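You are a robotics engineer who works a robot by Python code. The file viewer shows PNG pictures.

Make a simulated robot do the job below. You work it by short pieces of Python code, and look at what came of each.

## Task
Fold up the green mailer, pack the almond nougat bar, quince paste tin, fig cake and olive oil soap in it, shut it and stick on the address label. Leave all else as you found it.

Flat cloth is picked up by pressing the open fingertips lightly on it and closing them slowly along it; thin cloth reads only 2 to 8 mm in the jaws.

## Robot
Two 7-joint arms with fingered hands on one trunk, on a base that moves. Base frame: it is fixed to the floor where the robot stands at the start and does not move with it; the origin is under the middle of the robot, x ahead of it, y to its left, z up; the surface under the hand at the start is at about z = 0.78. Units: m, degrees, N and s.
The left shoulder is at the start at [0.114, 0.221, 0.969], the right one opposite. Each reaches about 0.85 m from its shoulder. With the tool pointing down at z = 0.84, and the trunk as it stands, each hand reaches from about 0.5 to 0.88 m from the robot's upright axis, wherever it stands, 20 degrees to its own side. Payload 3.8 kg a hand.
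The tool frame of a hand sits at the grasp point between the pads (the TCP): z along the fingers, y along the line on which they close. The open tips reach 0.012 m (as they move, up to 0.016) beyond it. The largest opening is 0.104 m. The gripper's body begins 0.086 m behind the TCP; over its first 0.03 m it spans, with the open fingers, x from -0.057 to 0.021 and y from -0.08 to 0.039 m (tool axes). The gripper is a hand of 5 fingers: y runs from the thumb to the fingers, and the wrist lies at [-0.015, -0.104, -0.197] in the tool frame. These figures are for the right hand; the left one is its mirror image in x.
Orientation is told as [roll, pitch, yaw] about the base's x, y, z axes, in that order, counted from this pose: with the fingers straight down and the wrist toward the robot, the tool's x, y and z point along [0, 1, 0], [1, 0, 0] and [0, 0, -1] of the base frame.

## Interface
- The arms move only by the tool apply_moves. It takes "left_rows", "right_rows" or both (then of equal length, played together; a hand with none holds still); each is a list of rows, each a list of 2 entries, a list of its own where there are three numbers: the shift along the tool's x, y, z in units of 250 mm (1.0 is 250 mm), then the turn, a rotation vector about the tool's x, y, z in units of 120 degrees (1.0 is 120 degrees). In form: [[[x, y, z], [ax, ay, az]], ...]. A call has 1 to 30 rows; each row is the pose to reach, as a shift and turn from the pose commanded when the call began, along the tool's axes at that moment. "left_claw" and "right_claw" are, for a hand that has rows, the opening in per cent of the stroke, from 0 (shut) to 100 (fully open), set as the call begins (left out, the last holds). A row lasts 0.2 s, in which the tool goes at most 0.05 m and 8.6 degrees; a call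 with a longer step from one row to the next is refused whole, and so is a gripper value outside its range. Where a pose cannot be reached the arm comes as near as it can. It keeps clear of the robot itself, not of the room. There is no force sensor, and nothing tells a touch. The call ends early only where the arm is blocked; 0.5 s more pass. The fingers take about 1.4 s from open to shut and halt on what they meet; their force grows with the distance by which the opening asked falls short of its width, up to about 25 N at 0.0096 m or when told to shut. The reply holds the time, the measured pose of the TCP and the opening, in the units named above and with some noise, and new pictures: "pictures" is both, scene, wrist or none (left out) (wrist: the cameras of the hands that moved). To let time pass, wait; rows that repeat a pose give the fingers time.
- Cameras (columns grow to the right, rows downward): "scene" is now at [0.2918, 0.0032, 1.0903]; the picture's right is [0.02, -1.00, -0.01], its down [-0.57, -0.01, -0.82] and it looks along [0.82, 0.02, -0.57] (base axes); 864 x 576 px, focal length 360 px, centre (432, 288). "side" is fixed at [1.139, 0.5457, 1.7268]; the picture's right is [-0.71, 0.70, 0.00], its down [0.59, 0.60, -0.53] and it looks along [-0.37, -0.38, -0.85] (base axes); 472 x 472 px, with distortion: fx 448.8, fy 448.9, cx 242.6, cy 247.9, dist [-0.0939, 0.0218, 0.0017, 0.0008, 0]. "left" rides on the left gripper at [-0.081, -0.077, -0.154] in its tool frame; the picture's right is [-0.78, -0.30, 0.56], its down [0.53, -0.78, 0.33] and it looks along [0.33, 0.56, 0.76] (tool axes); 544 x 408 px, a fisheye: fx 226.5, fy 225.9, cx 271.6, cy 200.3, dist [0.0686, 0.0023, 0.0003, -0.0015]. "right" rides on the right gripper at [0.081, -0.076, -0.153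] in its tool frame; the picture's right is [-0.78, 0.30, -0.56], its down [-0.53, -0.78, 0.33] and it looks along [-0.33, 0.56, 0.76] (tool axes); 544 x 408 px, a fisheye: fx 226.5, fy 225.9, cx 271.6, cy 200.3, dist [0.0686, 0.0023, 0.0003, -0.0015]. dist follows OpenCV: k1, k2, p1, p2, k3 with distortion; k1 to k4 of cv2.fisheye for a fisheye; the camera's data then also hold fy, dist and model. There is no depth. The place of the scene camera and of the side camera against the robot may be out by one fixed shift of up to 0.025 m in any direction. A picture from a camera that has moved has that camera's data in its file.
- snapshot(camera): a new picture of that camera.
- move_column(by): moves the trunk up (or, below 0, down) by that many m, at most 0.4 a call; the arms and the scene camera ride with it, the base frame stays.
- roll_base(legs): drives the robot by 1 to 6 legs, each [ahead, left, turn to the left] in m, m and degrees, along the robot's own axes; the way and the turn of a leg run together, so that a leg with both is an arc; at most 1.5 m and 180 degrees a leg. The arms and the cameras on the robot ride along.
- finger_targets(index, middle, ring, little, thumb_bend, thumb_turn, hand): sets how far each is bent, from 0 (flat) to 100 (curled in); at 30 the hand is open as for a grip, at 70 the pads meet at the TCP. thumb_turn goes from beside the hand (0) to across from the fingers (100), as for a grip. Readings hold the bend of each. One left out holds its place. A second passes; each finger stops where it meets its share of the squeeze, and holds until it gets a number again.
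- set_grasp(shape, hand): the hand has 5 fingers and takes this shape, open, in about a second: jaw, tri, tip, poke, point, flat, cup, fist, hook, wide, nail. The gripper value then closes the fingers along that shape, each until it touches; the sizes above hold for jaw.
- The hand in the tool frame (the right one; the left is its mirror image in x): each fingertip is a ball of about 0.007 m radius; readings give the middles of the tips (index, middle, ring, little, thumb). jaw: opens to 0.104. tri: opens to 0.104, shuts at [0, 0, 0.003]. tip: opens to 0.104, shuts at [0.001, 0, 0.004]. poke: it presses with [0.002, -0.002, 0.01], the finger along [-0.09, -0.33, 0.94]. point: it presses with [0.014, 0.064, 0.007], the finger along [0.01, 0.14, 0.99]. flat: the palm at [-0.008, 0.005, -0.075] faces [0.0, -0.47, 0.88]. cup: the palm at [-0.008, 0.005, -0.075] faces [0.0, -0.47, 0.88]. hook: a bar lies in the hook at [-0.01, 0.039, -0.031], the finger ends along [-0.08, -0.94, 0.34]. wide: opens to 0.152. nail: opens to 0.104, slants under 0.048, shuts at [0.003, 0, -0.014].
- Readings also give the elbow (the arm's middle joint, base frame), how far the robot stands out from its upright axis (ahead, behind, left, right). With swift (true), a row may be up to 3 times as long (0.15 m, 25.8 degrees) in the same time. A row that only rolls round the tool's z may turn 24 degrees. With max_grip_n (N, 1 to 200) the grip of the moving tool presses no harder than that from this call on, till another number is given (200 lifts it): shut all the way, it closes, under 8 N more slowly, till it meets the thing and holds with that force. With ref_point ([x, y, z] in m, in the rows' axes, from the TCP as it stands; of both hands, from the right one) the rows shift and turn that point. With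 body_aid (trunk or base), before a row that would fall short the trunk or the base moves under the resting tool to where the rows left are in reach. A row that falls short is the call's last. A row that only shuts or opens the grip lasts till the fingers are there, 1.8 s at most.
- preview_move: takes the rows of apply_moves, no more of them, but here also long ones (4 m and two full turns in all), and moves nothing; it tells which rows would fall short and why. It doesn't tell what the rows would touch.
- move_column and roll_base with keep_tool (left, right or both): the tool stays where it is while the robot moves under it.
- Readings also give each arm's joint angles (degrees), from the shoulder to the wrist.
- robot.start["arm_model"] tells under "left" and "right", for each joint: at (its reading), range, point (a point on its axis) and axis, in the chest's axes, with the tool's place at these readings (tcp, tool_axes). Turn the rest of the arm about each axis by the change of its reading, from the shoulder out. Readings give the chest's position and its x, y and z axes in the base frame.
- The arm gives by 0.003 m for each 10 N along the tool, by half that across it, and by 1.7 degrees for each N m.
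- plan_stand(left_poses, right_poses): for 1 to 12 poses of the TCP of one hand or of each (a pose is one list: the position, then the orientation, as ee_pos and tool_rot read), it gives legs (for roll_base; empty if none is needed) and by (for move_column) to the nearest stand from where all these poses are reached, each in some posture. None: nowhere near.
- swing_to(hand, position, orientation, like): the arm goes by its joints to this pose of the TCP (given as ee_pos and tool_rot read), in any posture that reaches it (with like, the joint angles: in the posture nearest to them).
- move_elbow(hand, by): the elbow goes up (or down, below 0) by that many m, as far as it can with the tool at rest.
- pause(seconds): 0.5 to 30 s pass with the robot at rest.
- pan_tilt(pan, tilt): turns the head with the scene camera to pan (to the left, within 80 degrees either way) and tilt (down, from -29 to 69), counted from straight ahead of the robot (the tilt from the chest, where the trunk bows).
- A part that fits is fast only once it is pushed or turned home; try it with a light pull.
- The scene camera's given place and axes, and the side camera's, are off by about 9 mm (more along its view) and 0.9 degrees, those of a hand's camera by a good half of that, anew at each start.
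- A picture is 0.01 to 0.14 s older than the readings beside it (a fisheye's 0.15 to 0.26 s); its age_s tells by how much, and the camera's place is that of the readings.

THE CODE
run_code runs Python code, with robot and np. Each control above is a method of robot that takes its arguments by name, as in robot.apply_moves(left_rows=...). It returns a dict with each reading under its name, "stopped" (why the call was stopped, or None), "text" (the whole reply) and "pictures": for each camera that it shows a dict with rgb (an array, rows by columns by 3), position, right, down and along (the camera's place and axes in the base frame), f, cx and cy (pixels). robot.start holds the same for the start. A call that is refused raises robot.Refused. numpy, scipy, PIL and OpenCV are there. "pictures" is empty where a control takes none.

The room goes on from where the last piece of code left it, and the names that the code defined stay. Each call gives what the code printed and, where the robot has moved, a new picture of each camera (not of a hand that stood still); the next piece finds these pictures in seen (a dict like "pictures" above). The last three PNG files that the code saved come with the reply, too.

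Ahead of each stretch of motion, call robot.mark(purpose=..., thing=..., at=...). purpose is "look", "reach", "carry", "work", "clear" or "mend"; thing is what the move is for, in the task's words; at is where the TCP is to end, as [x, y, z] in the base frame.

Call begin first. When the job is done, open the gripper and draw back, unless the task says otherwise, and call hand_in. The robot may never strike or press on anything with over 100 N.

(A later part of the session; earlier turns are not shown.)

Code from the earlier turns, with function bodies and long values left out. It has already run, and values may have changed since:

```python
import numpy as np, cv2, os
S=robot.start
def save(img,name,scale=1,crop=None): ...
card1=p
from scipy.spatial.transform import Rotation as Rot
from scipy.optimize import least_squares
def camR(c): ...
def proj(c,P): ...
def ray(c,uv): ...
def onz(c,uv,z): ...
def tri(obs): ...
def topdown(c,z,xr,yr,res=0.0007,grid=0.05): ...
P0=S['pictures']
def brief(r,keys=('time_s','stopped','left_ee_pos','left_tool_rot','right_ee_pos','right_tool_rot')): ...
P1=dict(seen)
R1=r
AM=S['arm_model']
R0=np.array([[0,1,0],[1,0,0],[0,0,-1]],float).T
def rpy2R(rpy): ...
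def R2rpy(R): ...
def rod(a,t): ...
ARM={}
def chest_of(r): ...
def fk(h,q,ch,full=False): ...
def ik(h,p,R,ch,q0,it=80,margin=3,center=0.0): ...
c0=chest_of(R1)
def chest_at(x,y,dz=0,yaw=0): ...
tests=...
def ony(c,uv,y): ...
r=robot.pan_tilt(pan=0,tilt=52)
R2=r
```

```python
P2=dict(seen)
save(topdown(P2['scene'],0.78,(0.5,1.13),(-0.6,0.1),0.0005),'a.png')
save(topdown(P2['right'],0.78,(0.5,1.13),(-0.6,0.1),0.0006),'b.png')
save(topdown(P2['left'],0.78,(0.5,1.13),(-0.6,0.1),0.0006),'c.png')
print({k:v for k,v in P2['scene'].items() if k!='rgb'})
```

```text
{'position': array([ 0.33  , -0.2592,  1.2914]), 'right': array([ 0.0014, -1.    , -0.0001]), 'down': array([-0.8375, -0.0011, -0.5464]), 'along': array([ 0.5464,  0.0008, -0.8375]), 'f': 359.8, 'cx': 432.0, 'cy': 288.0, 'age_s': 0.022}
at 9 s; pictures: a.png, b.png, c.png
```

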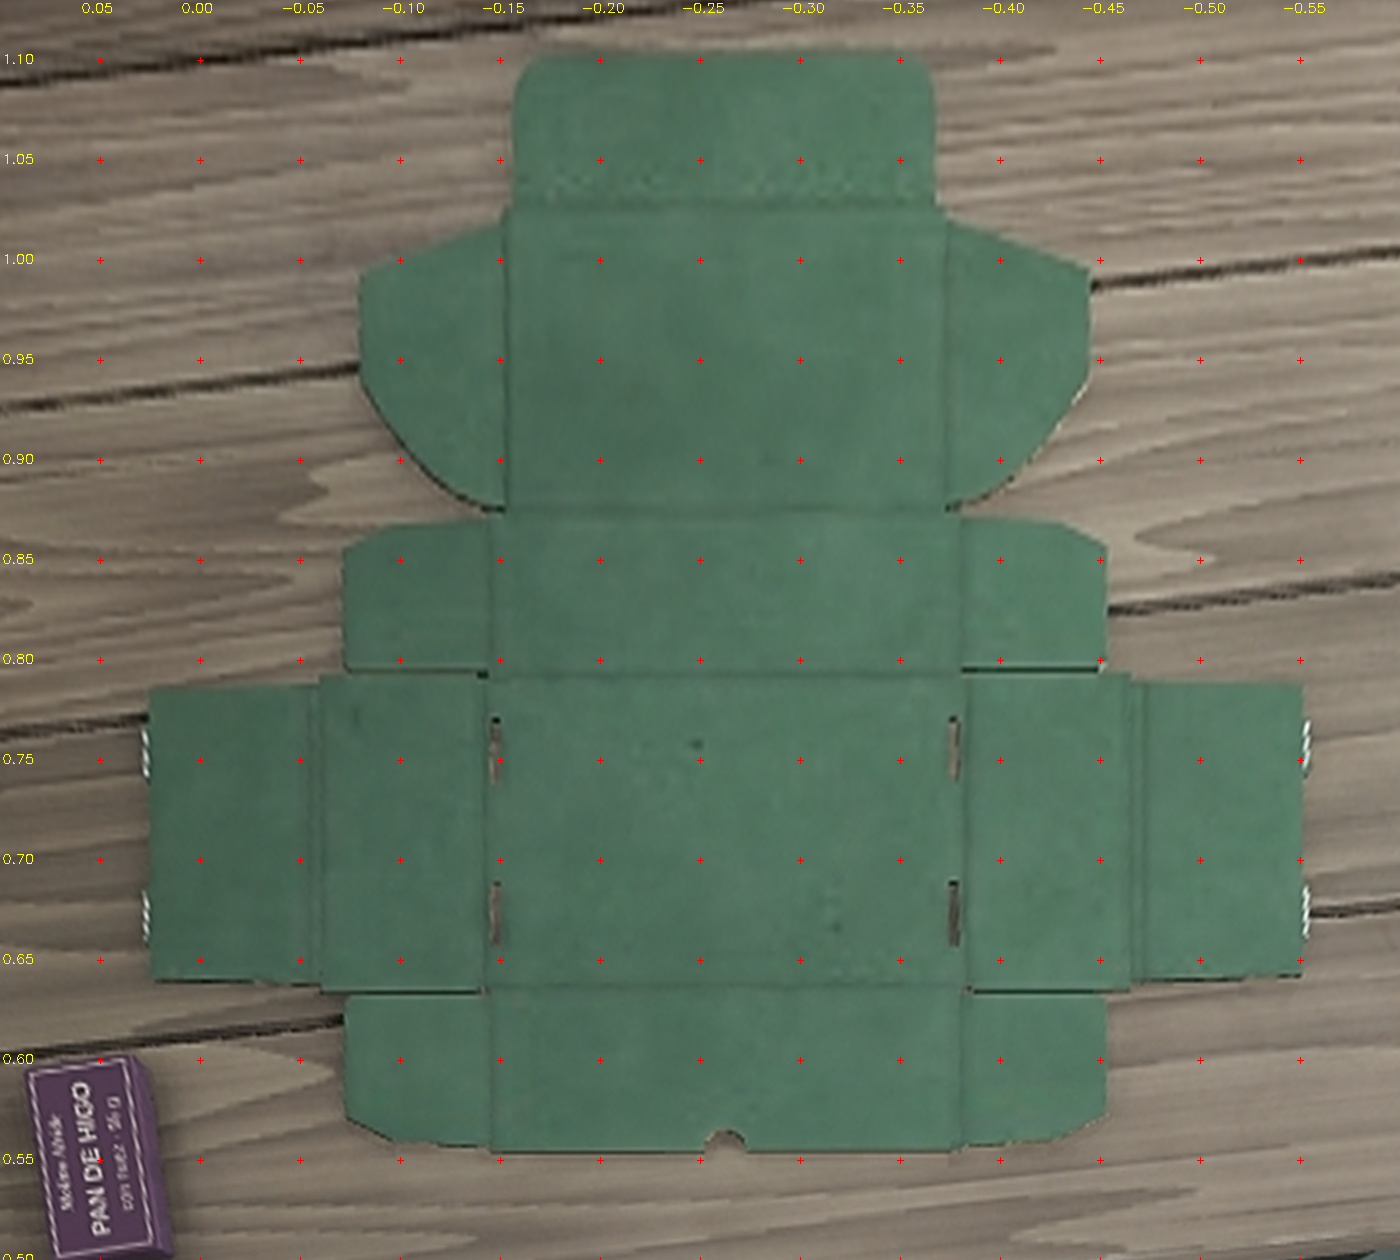

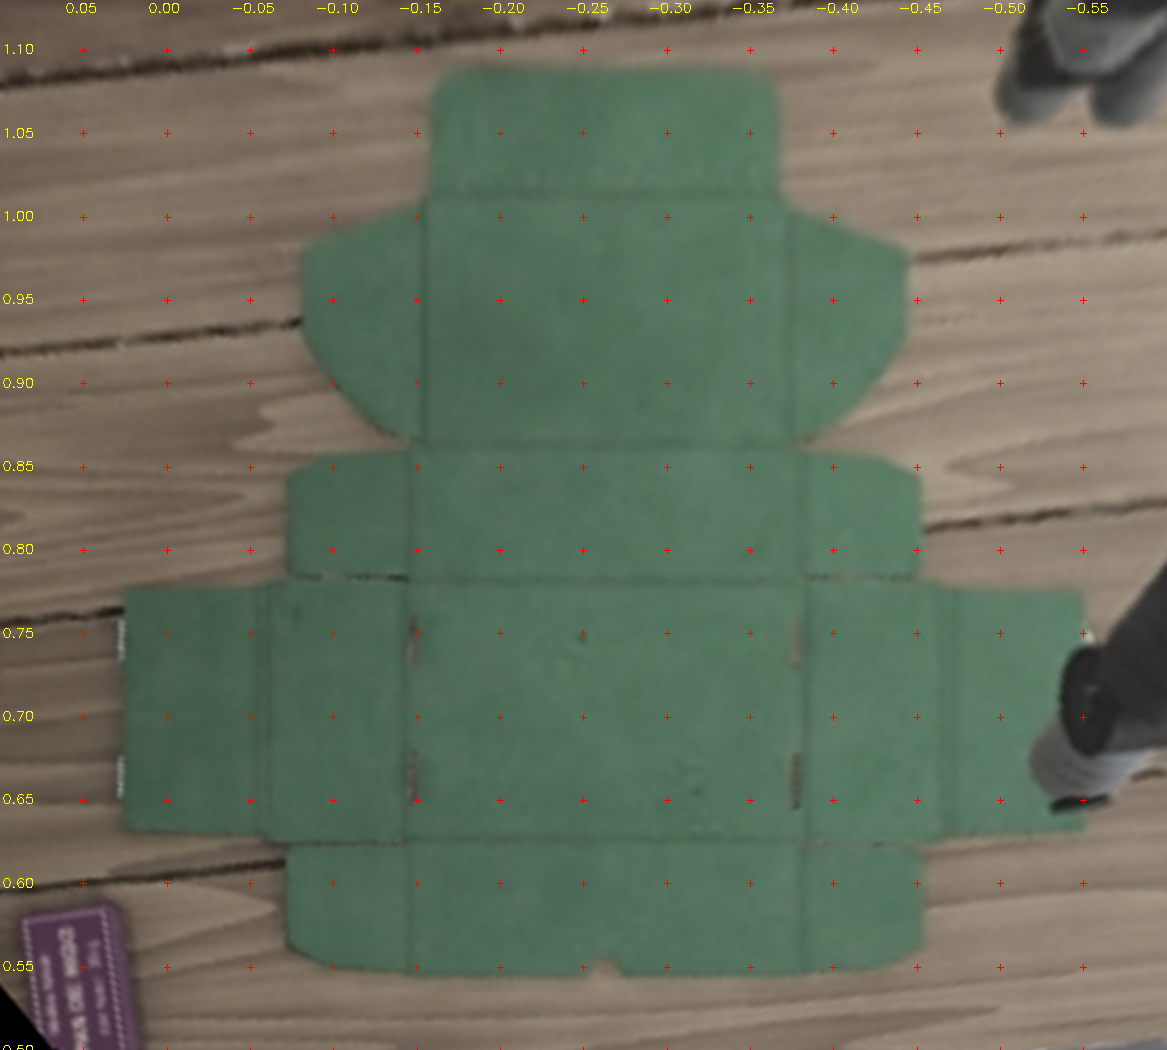

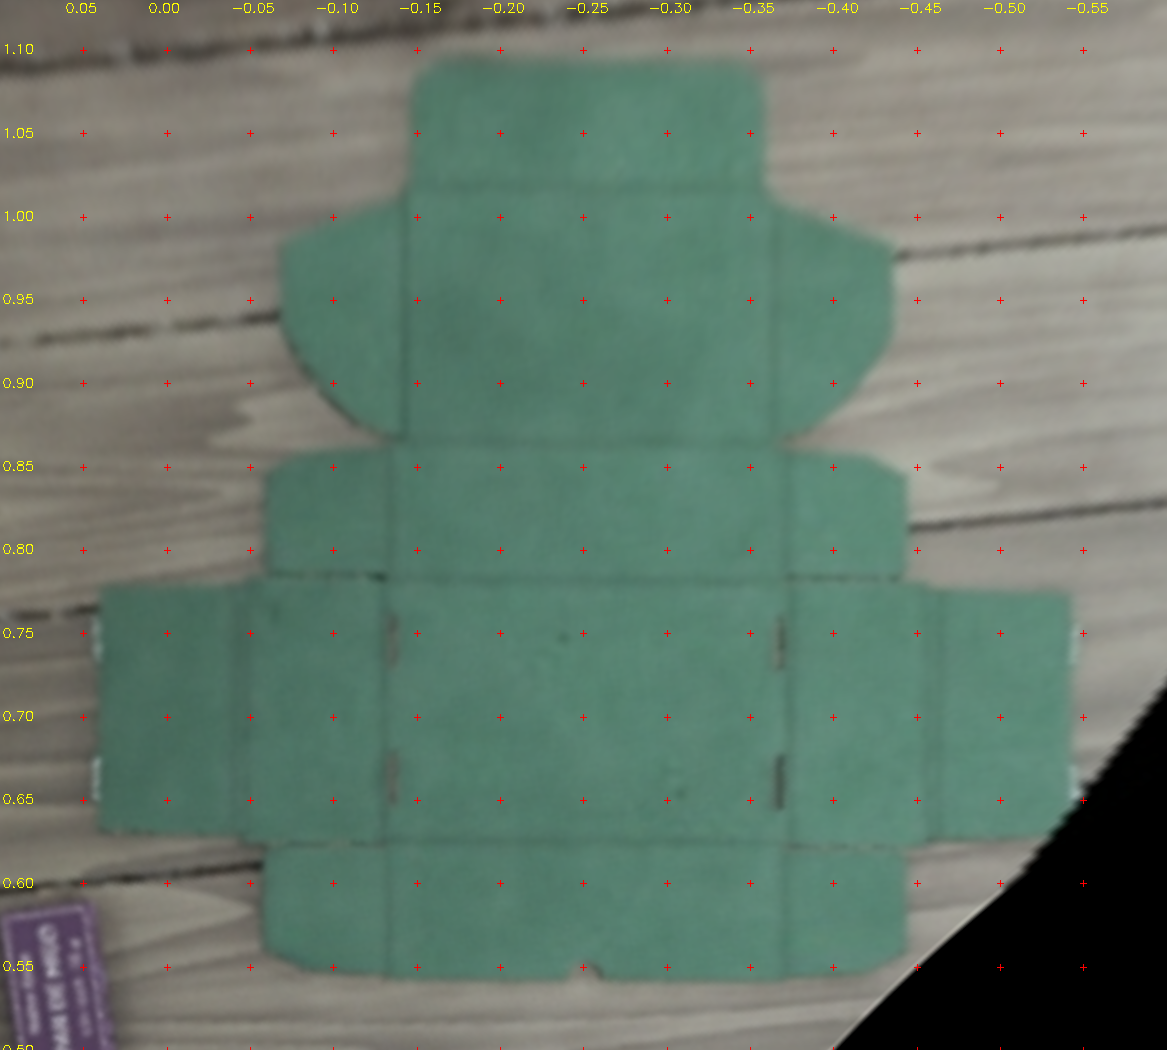

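```python
def feat(im):
    f=im.astype(np.float32); s=f.sum(2)+30
    g=(f[...,1]-f[...,0])/s*10; l=np.log(s); l=l-cv2.GaussianBlur(l,(0,0),12)
    return np.dstack([g,l*2.0]).astype(np.float32)
def patch(c,xy,z,half,res=0.0005):
    n=int(round(half/res)); d=np.arange(-n,n+1)*res
    X,Y=np.meshgrid(xy[0]-d,xy[1]-d,indexing='ij'); uv=proj(c,np.stack([X.ravel(),Y.ravel(),np.full(X.size,z)],1)).astype(np.float32).reshape(X.shape+(2,))
    ok=(uv[...,0].min()>0)&(uv[...,1].min()>0)&(uv[...,0].max()<c['rgb'].shape[1]-1)&(uv[...,1].max()<c['rgb'].shape[0]-1)
    return cv2.remap(c['rgb'],uv[...,0],uv[...,1],cv2.INTER_CUBIC),ok
def match(ref,c,xy,z=0.78,half=0.022,srch=0.03):
    a,_=patch(ref,xy,z,half); b,ok=patch(c,xy,z,half+srch)
    a=cv2.GaussianBlur(feat(a),(0,0),2); b=cv2.GaussianBlur(feat(b),(0,0),1.5)
    M=cv2.matchTemplate(b,a,cv2.TM_CCOEFF_NORMED); _,mx,_,loc=cv2.minMaxLoc(M); n=(M.shape[0]-1)/2
    q=np.array([xy[0]-(loc[1]-n)*0.0005,xy[1]-(loc[0]-n)*0.0005,z])
    uv=proj(c,q)[0]; H,W=c['rgb'].shape[:2]
    return uv,mx if (10<uv[0]<W-10 and 10<uv[1]<H-10) else 0
keys=[(0.785,0.025),(0.64,0.024),(0.632,-0.065),(0.568,-0.077),(0.558,-0.263),(0.568,-0.449),(0.635,-0.458),(0.642,-0.551),(0.787,-0.551),(0.795,-0.457),(0.857,-0.45),(0.873,-0.385),(0.993,-0.444),(1.022,-0.37),(1.098,-0.36),(1.098,-0.163),(1.02,-0.153),(0.992,-0.081),(0.873,-0.14),(0.857,-0.074),(0.794,-0.068),(0.945,-0.08),(0.755,-0.148),(0.673,-0.148),(0.755,-0.377),(0.673,-0.377)]
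views=[('scene',P0['scene']),('right',P0['right']),('left',P0['left']),('side',P0['side']),('scene',card1),('scene',P1['scene']),('right',P1['right']),('left',P1['left']),('scene',P2['scene']),('right',P2['right']),('left',P2['left'])]
OBS=[]
for vi,(n,c) in enumerate(views):
    cnt=0
    for ki,k in enumerate(keys):
        if c is P2['scene']: OBS.append((vi,ki,proj(c,[k[0],k[1],0.78])[0])); cnt+=1; continue
        uv,s=match(P2['scene'],c,k)
        if s>0.86: OBS.append((vi,ki,uv)); cnt+=1
    print(n,cnt)
CN=['scene','right','left','side']
CAL={n:np.zeros(6) for n in CN}; CAL['shift']=np.zeros(3)
def corr(n,c,cal=None):
    cal=cal or CAL; d=dict(c); R=camR(c); x=cal[n]
    d['position']=np.array(c['position'])+R.T@x[:3]+(cal['shift'] if n=='scene' else 0)
    R2_=Rot.from_rotvec(x[3:]).as_matrix()@R; d['right'],d['down'],d['along']=R2_; return d
FOBS=[] # (name,cam,point3d,uv,sigma)
ZT=[]
def unpack(x):
    cal={n:x[6*i:6*i+6] for i,n in enumerate(CN)}; cal['shift']=x[24:27]; return cal,x[27],x[28:].reshape(-1,2)
def resid(x):
    cal,z,pts=unpack(x); out=[]
    for vi,(n,c) in enumerate(views):
        o=[(ki,uv) for v,ki,uv in OBS if v==vi]
        if not o: continue
        P=np.array([[*pts[ki],z] for ki,_ in o]); out.append(((proj(corr(n,c,cal),P)-np.array([uv for _,uv in o]))/0.5).ravel())
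    for n,c,P,uv,sg in FOBS: out.append((proj(corr(n,c,cal),P)[0]-uv)/sg)
    for zz,sg in ZT: out.append([(z-zz)/sg])
    out+= [cal['scene'][:3]/0.006,cal['scene'][3:]/0.01,cal['shift']/0.012,cal['side'][:3]/0.015,cal['side'][3:]/0.01]
    for n in('left','right'): out+=[cal[n][:3]/0.003,cal[n][3:]/0.006]
    out.append([(z-0.782)/0.01]); return np.concatenate(out)
x0=np.r_[np.zeros(27),0.782,np.array(keys).ravel()]
sol=least_squares(resid,x0,loss='soft_l1',x_scale=0.01); cal,zt,KP=unpack(sol.x); CAL.update(cal)
print(CAL,zt); rr=resid(sol.x); print(np.median(np.abs(rr)),np.sort(np.abs(rr))[-10:]); print(KP)
cov=np.linalg.inv(sol.jac.T@sol.jac); print(np.sqrt(np.diag(cov))[:32])
```

```text
scene 19
right 15
left 9
side 22
scene 2
scene 7
right 15
left 18
scene 26
right 25
left 24
{'scene': array([ 0.0051,  0.0087, -0.0109,  0.0084,  0.0031, -0.0038]), 'right': array([-0.0033, -0.0017, -0.004 ,  0.0004, -0.003 ,  0.0012]), 'left': array([ 0.0073, -0.0045, -0.0007,  0.0055,  0.0007,  0.0019]), 'side': array([-0.0006,  0.0037,  0.0032, -0.0061,  0.0058,  0.0097]), 'shift': array([0.001 , 0.0053, 0.001 ])} 0.7717802037068006
0.33681860720093937 [1.4785 1.5028 1.5062 1.5789 1.5907 1.8143 2.0263 2.446  3.2154 4.927 ]
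[[ 0.7788  0.0327]
 [ 0.6314  0.0329]
 [ 0.623  -0.0582]
 [ 0.5575 -0.0703]
 [ 0.5468 -0.2609]
 [ 0.5558 -0.4504]
 [ 0.624  -0.4594]
 [ 0.6308 -0.5543]
 [ 0.7767 -0.5535]
 [ 0.7859 -0.4582]
 [ 0.8481 -0.4508]
 [ 0.8644 -0.3846]
 [ 0.9855 -0.4451]
 [ 1.0145 -0.3697]
 [ 1.0911 -0.3593]
 [ 1.0942 -0.1596]
 [ 1.0155 -0.1487]
 [ 0.9868 -0.0761]
 [ 0.8667 -0.1363]
 [ 0.8507 -0.0685]
 [ 0.787  -0.0619]
 [ 0.9406 -0.075 ]
 [ 0.7473 -0.1436]
 [ 0.6635 -0.1433]
 [ 0.7455 -0.377 ]
 [ 0.6619 -0.3772]]
[0.0016 0.0022 0.0008 0.0012 0.0014 0.0008 0.0038 0.0032 0.0036 0.0022 0.0019 0.0012 0.004  0.004  0.0026 0.0016 0.0022 0.0013 0.0058 0.0048 0.005  0.0032
 0.0036 0.0018 0.0035 0.0043 0.0037 0.0033 0.0034 0.0041 0.0034 0.0041]
at 9 s; pictures: none, as the robot has not moved
```

```python
def pose(r,h): return np.array(r[h+'_ee_pos']),rpy2R(r[h+'_tool_rot'])
def tips(r,h):
    p,R=pose(r,h); return p+np.array(r[h+'_fingertips'])@R.T
def zoomov(n,c,pts,rad=0.007,crop=None,scale=6,pad=30,lines=()):
    cc=corr(n,c); uv=proj(cc,pts)
    H,W=c['rgb'].shape[:2]
    if crop is None: crop=(int(max(0,uv[:,0].min()-pad)),int(max(0,uv[:,1].min()-pad)),int(min(W,uv[:,0].max()+pad)),int(min(H,uv[:,1].max()+pad)))
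    x0,y0,x1,y1=crop; im=cv2.resize(c['rgb'][y0:y1,x0:x1],None,fx=scale,fy=scale,interpolation=cv2.INTER_CUBIC).copy()
    T=lambda u:(int(round((u[0]-x0+.5)*scale-.5)),int(round((u[1]-y0+.5)*scale-.5)))
    for P in np.atleast_2d(pts):
        d=P-cc['position']; d/=np.linalg.norm(d); a=np.cross(d,[0.3,0.5,0.8]); a/=np.linalg.norm(a); b=np.cross(d,a)
        t=np.linspace(0,2*np.pi,30); u=proj(cc,P+rad*(np.outer(np.cos(t),a)+np.outer(np.sin(t),b)))
        cv2.polylines(im,[np.array([T(x) for x in u])],False,(255,0,0),1)
    for L in lines:
        L=np.array(L); Q=np.vstack([np.linspace(L[i],L[i+1],8) for i in range(len(L)-1)])
        cv2.polylines(im,[np.array([T(x) for x in proj(cc,Q)])],False,(255,255,0),1)
    return im,crop
def hcat(ims):
    H=max(i.shape[0] for i in ims); return np.hstack([np.pad(i,((0,H-i.shape[0]),(0,6),(0,0))) for i in ims])
a,ca=zoomov('right',P2['right'],tips(R2,'right')); b,cb=zoomov('left',P2['left'],tips(R2,'left')); print(ca,cb)
save(hcat([a,b]),'a.png')
a,ca=zoomov('scene',P0['scene'],tips(S,'right'),scale=4,pad=40); b,cb=zoomov('scene',card1,tips(S,'left'),scale=4); print(ca,cb)
save(hcat([a,b]),'b.png')
a,ca=zoomov('scene',P1['scene'],tips(R1,'left'),scale=6); b,cb=zoomov('side',P0['side'],np.vstack([tips(S,'left'),tips(S,'right')]),scale=5,pad=15); print(ca,cb)
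save(hcat([a,b]),'c.png')
```

```text
(222, 158, 367, 341) (172, 160, 313, 344)
(491, 98, 652, 293) (272, 173, 447, 331)
(379, 273, 511, 400) (222, 68, 431, 198)
at 9 s; pictures: a.png, b.png, c.png
```

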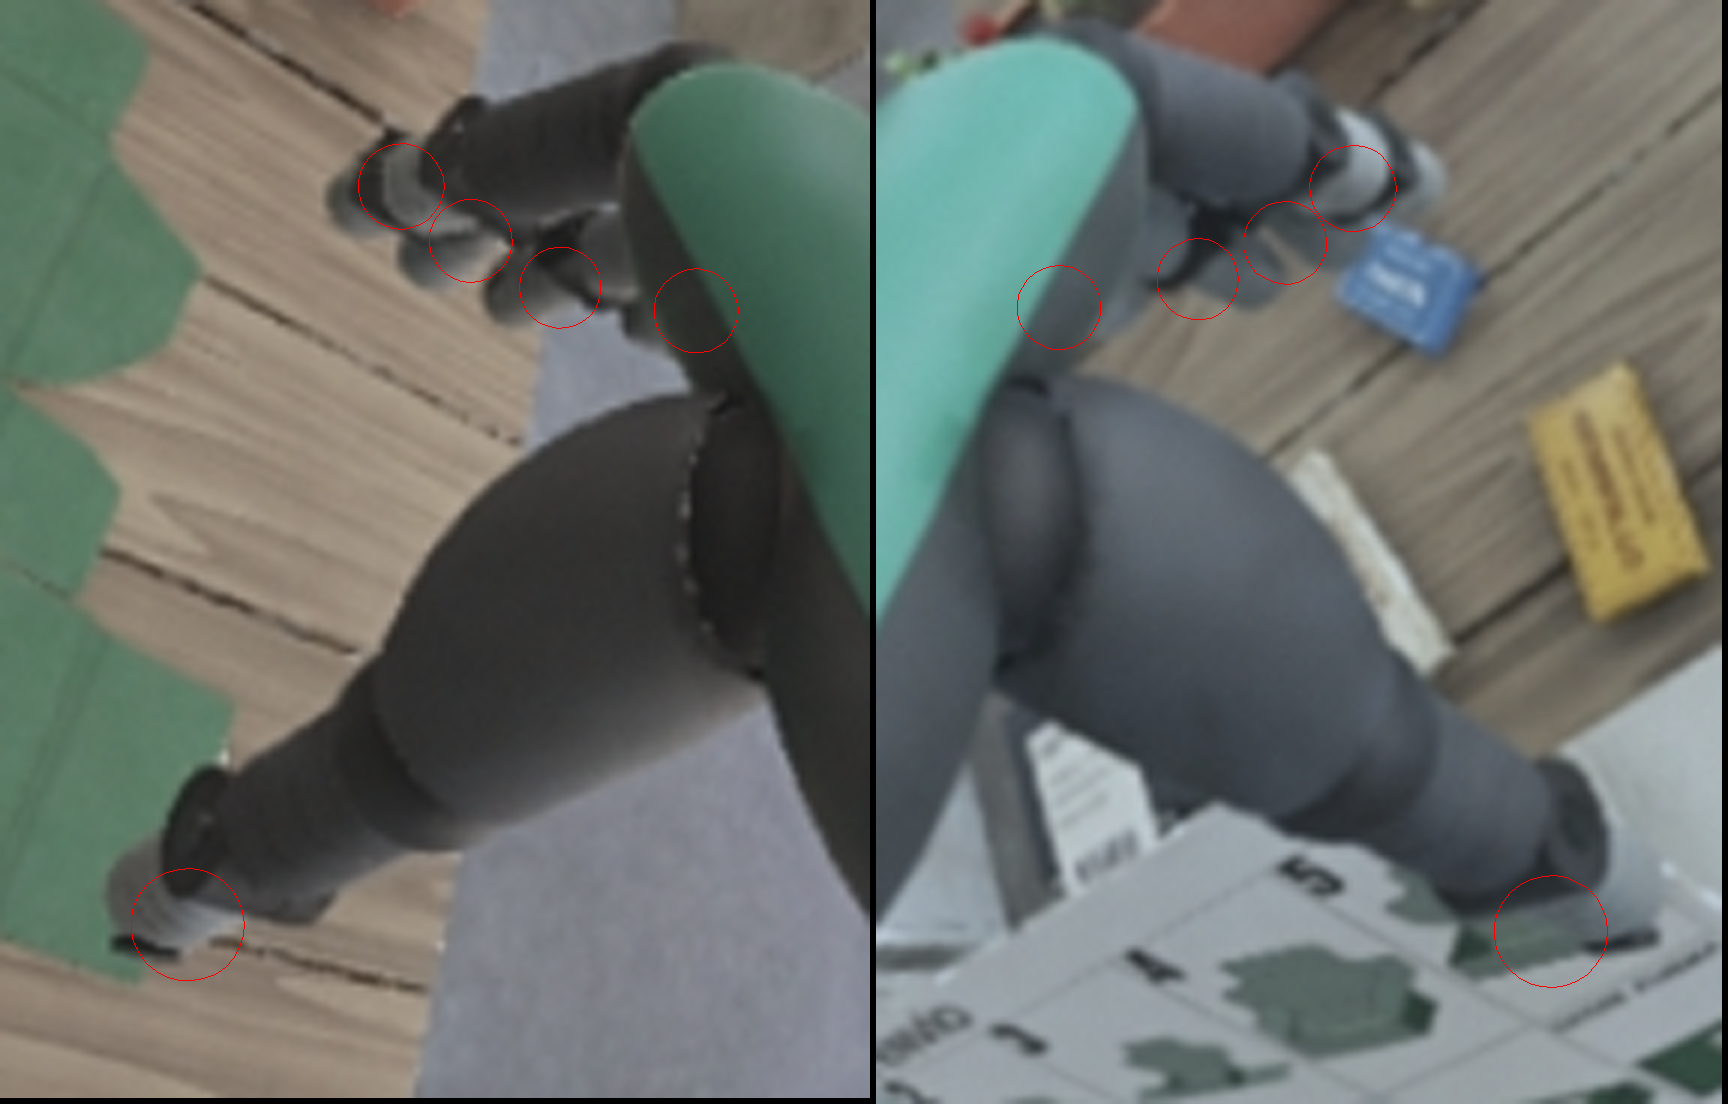

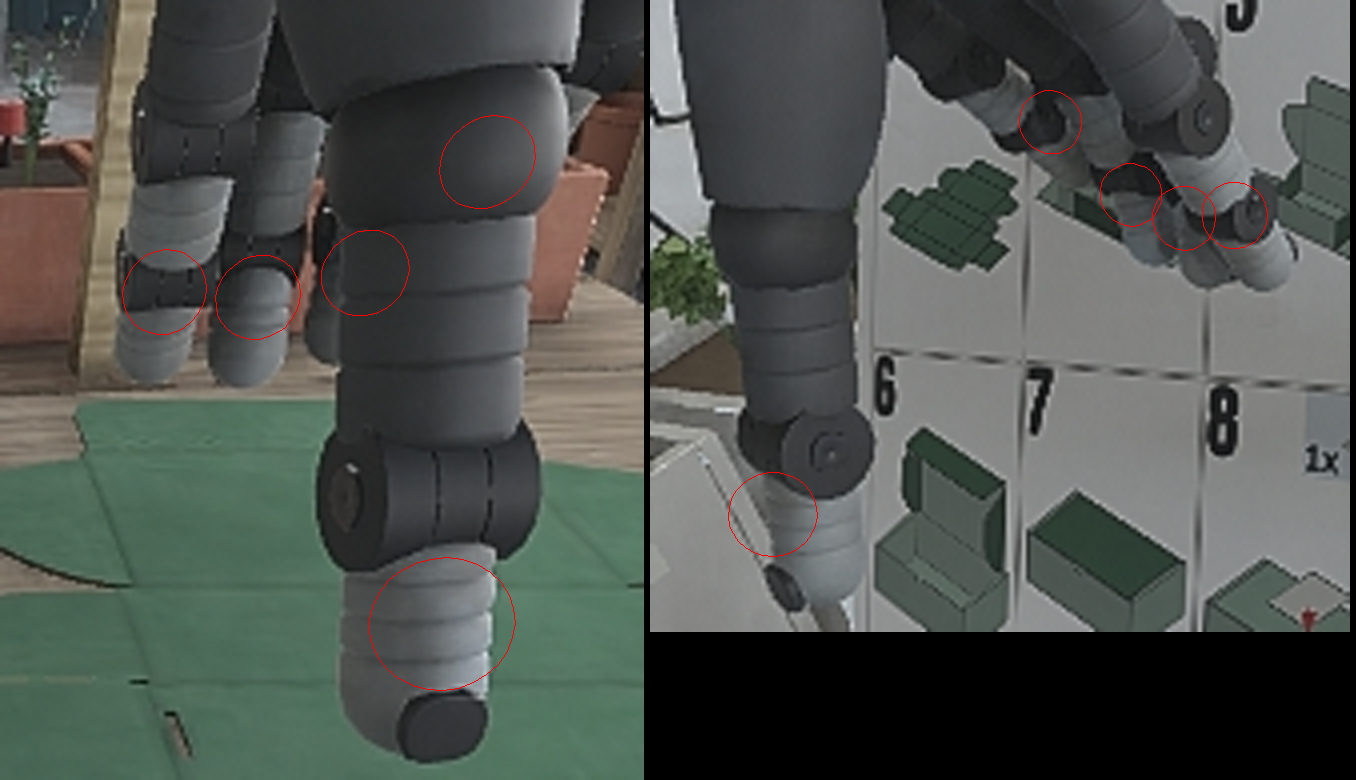

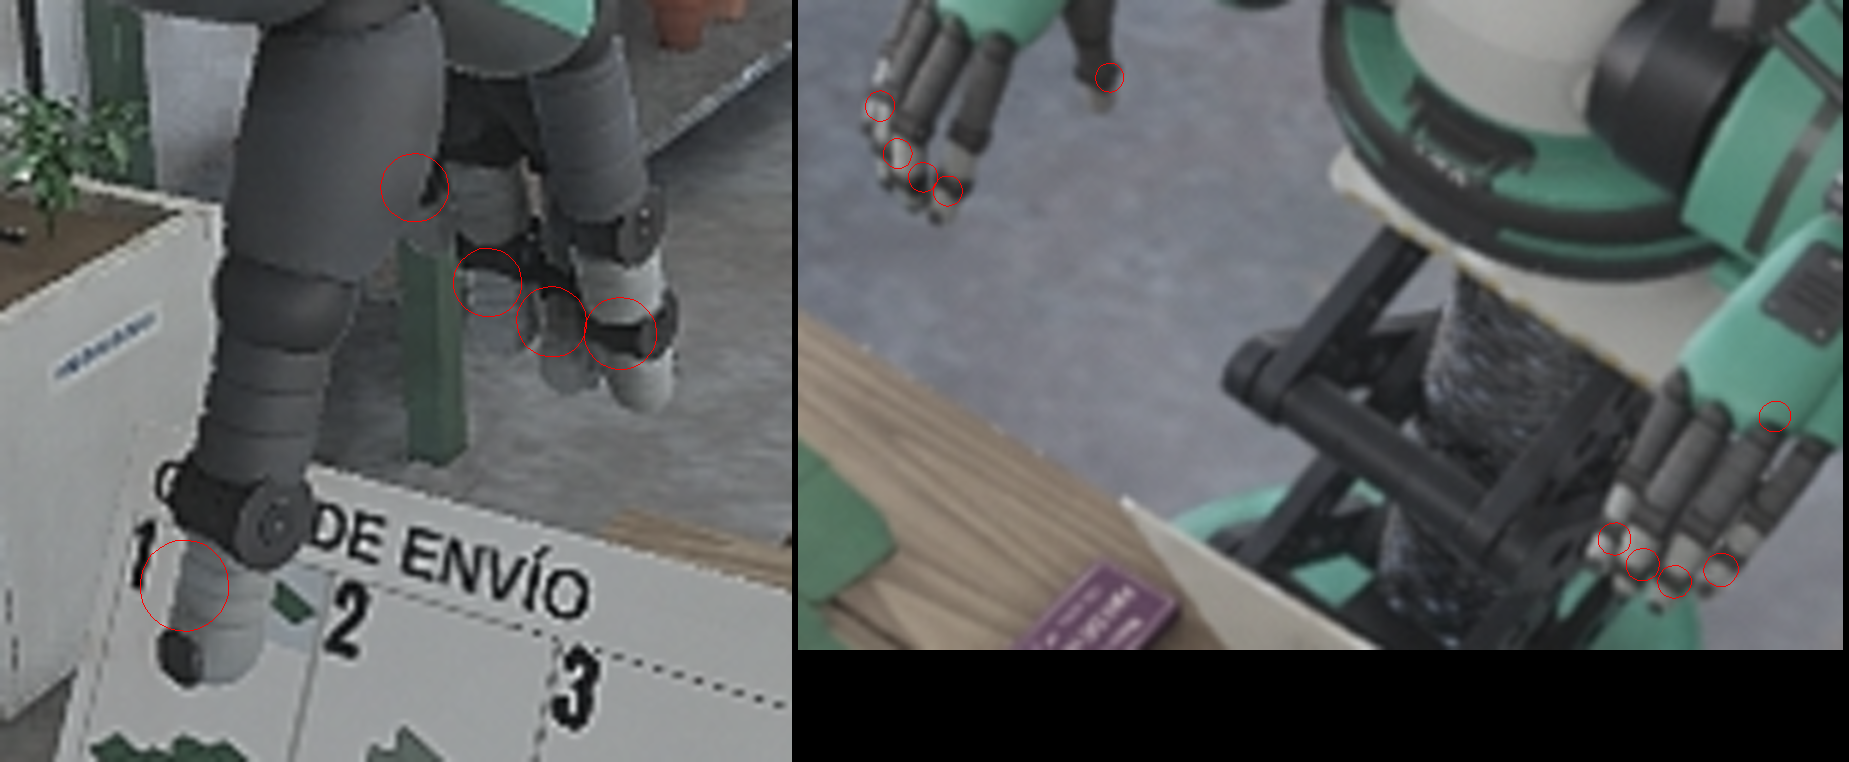

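```python
def unz(crop,s,xy): return np.array([crop[0]+(xy[0]+.5)/s-.5,crop[1]+(xy[1]+.5)/s-.5])
def addf(n,c,r,h,crop,s,d,sg):
    T=tips(r,h)
    for i,xy in d.items(): FOBS.append((n,c,T[i],unz(crop,s,xy),sg))
FOBS.clear()
addf('right',P2['right'],R2,'right',(222,158),6,{0:(365,198),1:(438,252),2:(523,290),4:(160,893)},1.0)
addf('left',P2['left'],R2,'left',(172,160),6,{0:(529,180),1:(459,240),2:(367,275),4:(734,890)},1.0)
addf('scene',P0['scene'],S,'right',(491,98),4,{0:(155,345),1:(247,347),4:(413,690)},1.5)
addf('scene',card1,S,'left',(272,173),4,{0:(613,260),1:(557,262),2:(497,238),4:(168,562)},1.2)
addf('scene',P1['scene'],R1,'left',(379,273),6,{0:(638,378),1:(570,358),4:(218,640)},1.0)
addf('side',P0['side'],S,'right',(222,68),5,{4:(302,97),0:(140,208)},1.0)
addf('side',P0['side'],S,'left',(222,68),5,{0:(802,552),2:(860,597)},1.0)
def runBA():
    global sol,zt,KP
    sol=least_squares(resid,sol.x,loss='soft_l1',x_scale=0.01); cal,zt,KP=unpack(sol.x); CAL.update(cal)
    print(CAL,zt); rr=resid(sol.x); print(np.median(np.abs(rr)))
    print([ (n,np.round(proj(corr(n,c),P)[0]-uv,1).tolist()) for n,c,P,uv,sg in FOBS])
    cov=np.linalg.inv(sol.jac.T@sol.jac); print(np.sqrt(np.diag(cov))[27:32])
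runBA()
save(topdown(corr('scene',P2['scene']),zt,(0.5,1.13),(-0.6,0.1),0.0005),'a.png')
save(topdown(corr('scene',P0['scene']),zt,(0.5,0.9),(-0.6,0.1),0.0005),'b.png')
```

```text
{'scene': array([ 0.0067,  0.0078, -0.0115,  0.0089,  0.0034, -0.0042]), 'right': array([ 0.0012, -0.0031, -0.0151,  0.0003, -0.002 ,  0.0009]), 'left': array([-0.0001, -0.004 , -0.0102,  0.0051, -0.001 ,  0.0019]), 'side': array([ 0.0038, -0.0012, -0.0042, -0.0077,  0.0065,  0.0088]), 'shift': array([-0.003 ,  0.0083,  0.0114])} 0.7828217327797603
0.3359826043674161
[('right', [1.0, -0.0]), ('right', [0.1, -0.5]), ('right', [0.3, 0.7]), ('right', [0.2, 0.1]), ('left', [-0.9, 1.2]), ('left', [-0.4, -0.1]), ('left', [0.6, -0.0]), ('left', [-1.4, 0.3]), ('scene', [0.8, 0.7]), ('scene', [0.3, 1.4]), ('scene', [0.4, 1.0]), ('scene', [-0.4, -1.2]), ('scene', [1.0, -1.4]), ('scene', [2.8, -1.4]), ('scene', [0.3, -1.1]), ('scene', [-0.2, 0.4]), ('scene', [-0.2, 1.6]), ('scene', [-1.2, 0.0]), ('side', [-0.1, -0.3]), ('side', [0.1, 0.3]), ('side', [0.0, 0.7]), ('side', [0.3, 0.2])]
[0.0006 0.0008 0.0006 0.0007 0.0005]
at 9 s; pictures: a.png, b.png
```

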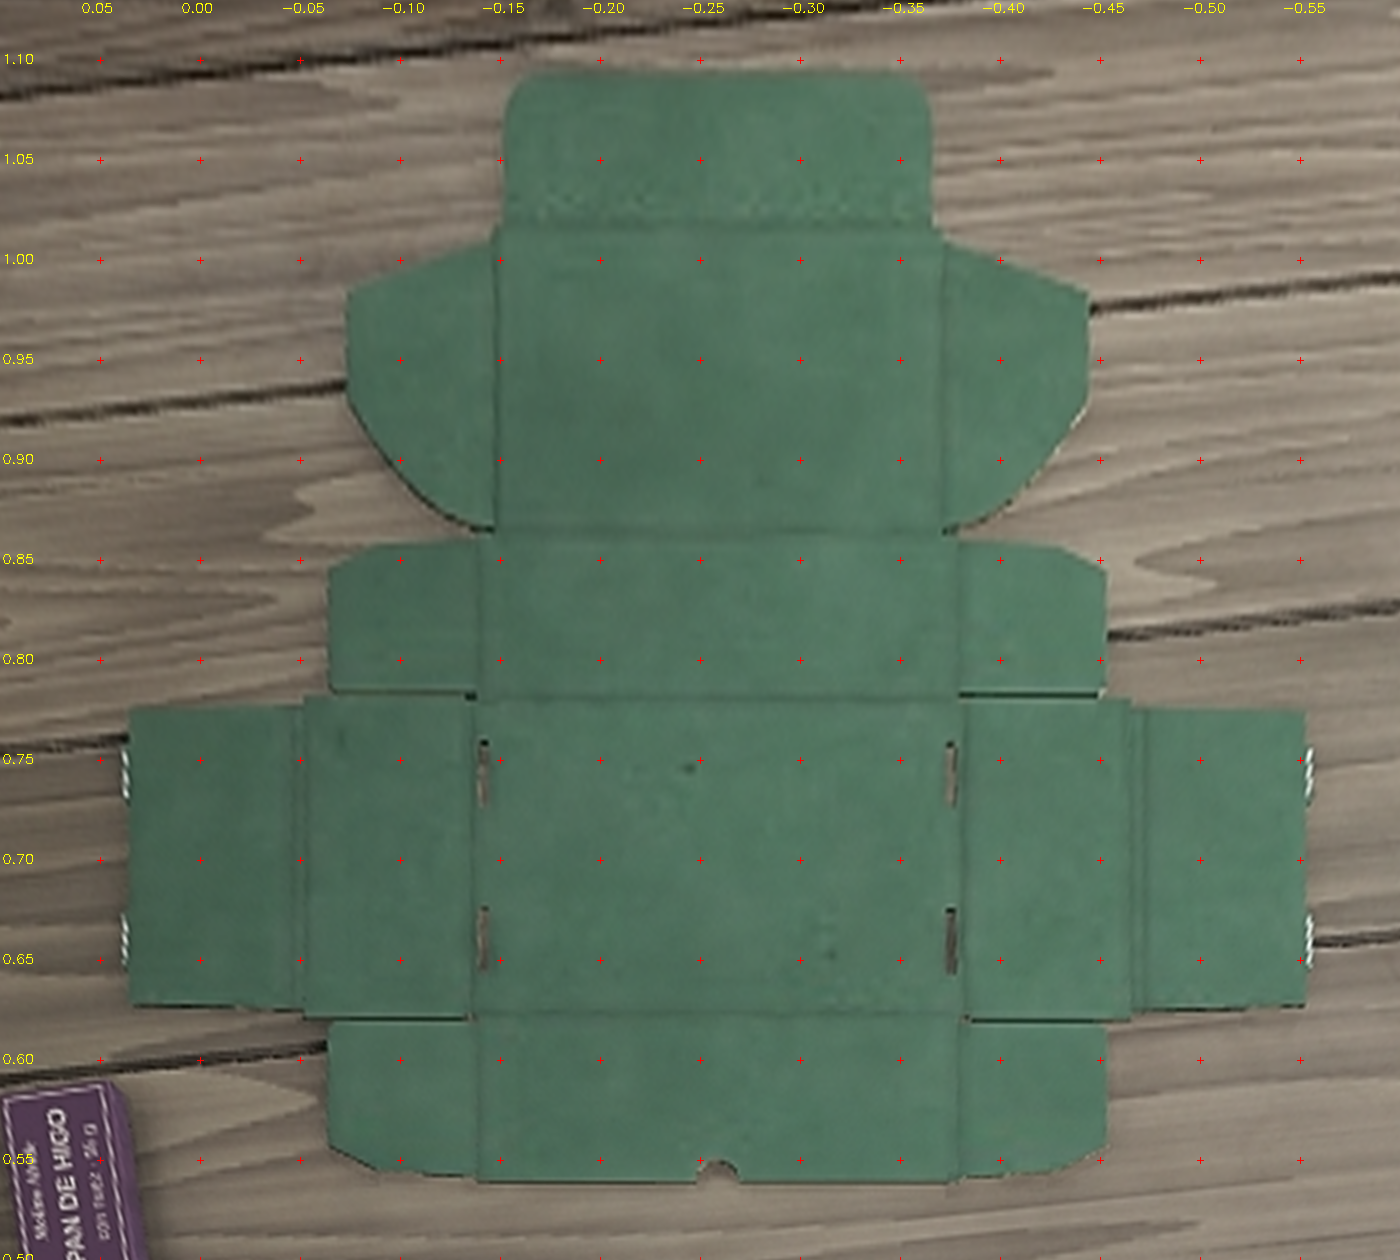

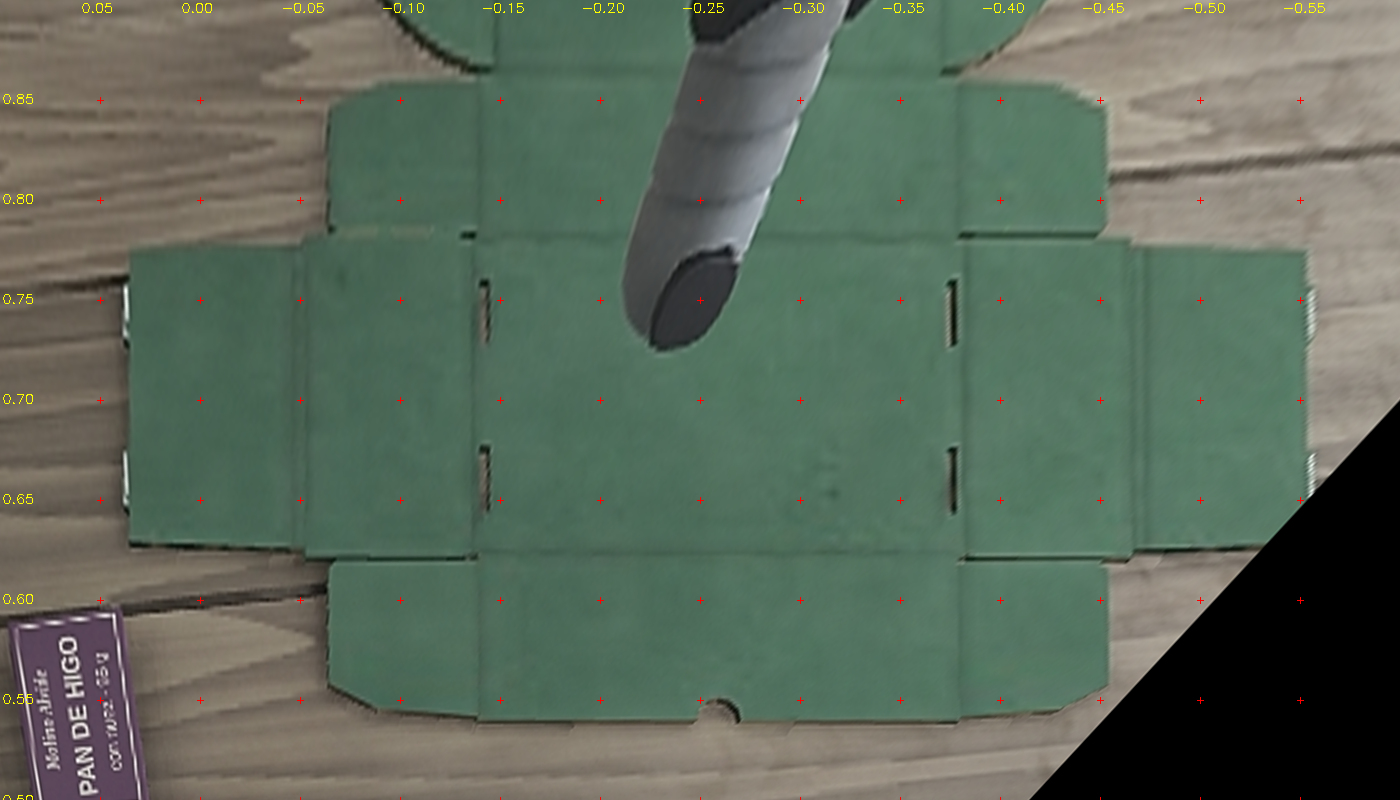

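```python
def toolview(n,c,r,h,x=0.0,yr=(-0.22,0.1),zr=(-0.30,0.03),res=0.0004):
    p,R=pose(r,h); cc=corr(n,c)
    ys=np.arange(yr[0],yr[1],res); zs=np.arange(zr[0],zr[1],res); Z,Y=np.meshgrid(zs,ys,indexing='ij')
    P=p+np.stack([np.full(Y.size,x),Y.ravel(),Z.ravel()],1)@R.T
    uv=proj(cc,P).astype(np.float32).reshape(Y.shape+(2,)); im=cv2.remap(c['rgb'],uv[...,0],uv[...,1],cv2.INTER_CUBIC).copy()
    for gy in np.arange(np.ceil(yr[0]/.02)*.02,yr[1],.02):
        for gz in np.arange(np.ceil(zr[0]/.02)*.02,zr[1],.02):
            cv2.drawMarker(im,(int(round((gy-yr[0])/res)),int(round((gz-zr[0])/res))),(255,0,0),cv2.MARKER_CROSS,5,1)
            cv2.putText(im,'%d'%round(gz*1000),(2,int((gz-zr[0])/res)+4),0,0.4,(255,255,0),1)
        cv2.putText(im,'%d'%round(gy*1000),(int((gy-yr[0])/res)-12,12),0,0.4,(255,255,0),1)
    print('cam in tool',R.T@(cc['position']-p))
    return im
save(hcat([toolview('scene',card1,S,'left',-0.003),toolview('scene',P1['scene'],R1,'left',-0.003)]),'a.png')
save(toolview('side',P0['side'],S,'right',0.0,res=0.0005),'b.png')
```

```text
cam in tool [-0.2139 -0.1496 -0.1176]
cam in tool [-0.2135 -0.2714 -0.1885]
cam in tool [ 0.6145  0.6638 -0.7169]
at 9 s; pictures: a.png, b.png
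```

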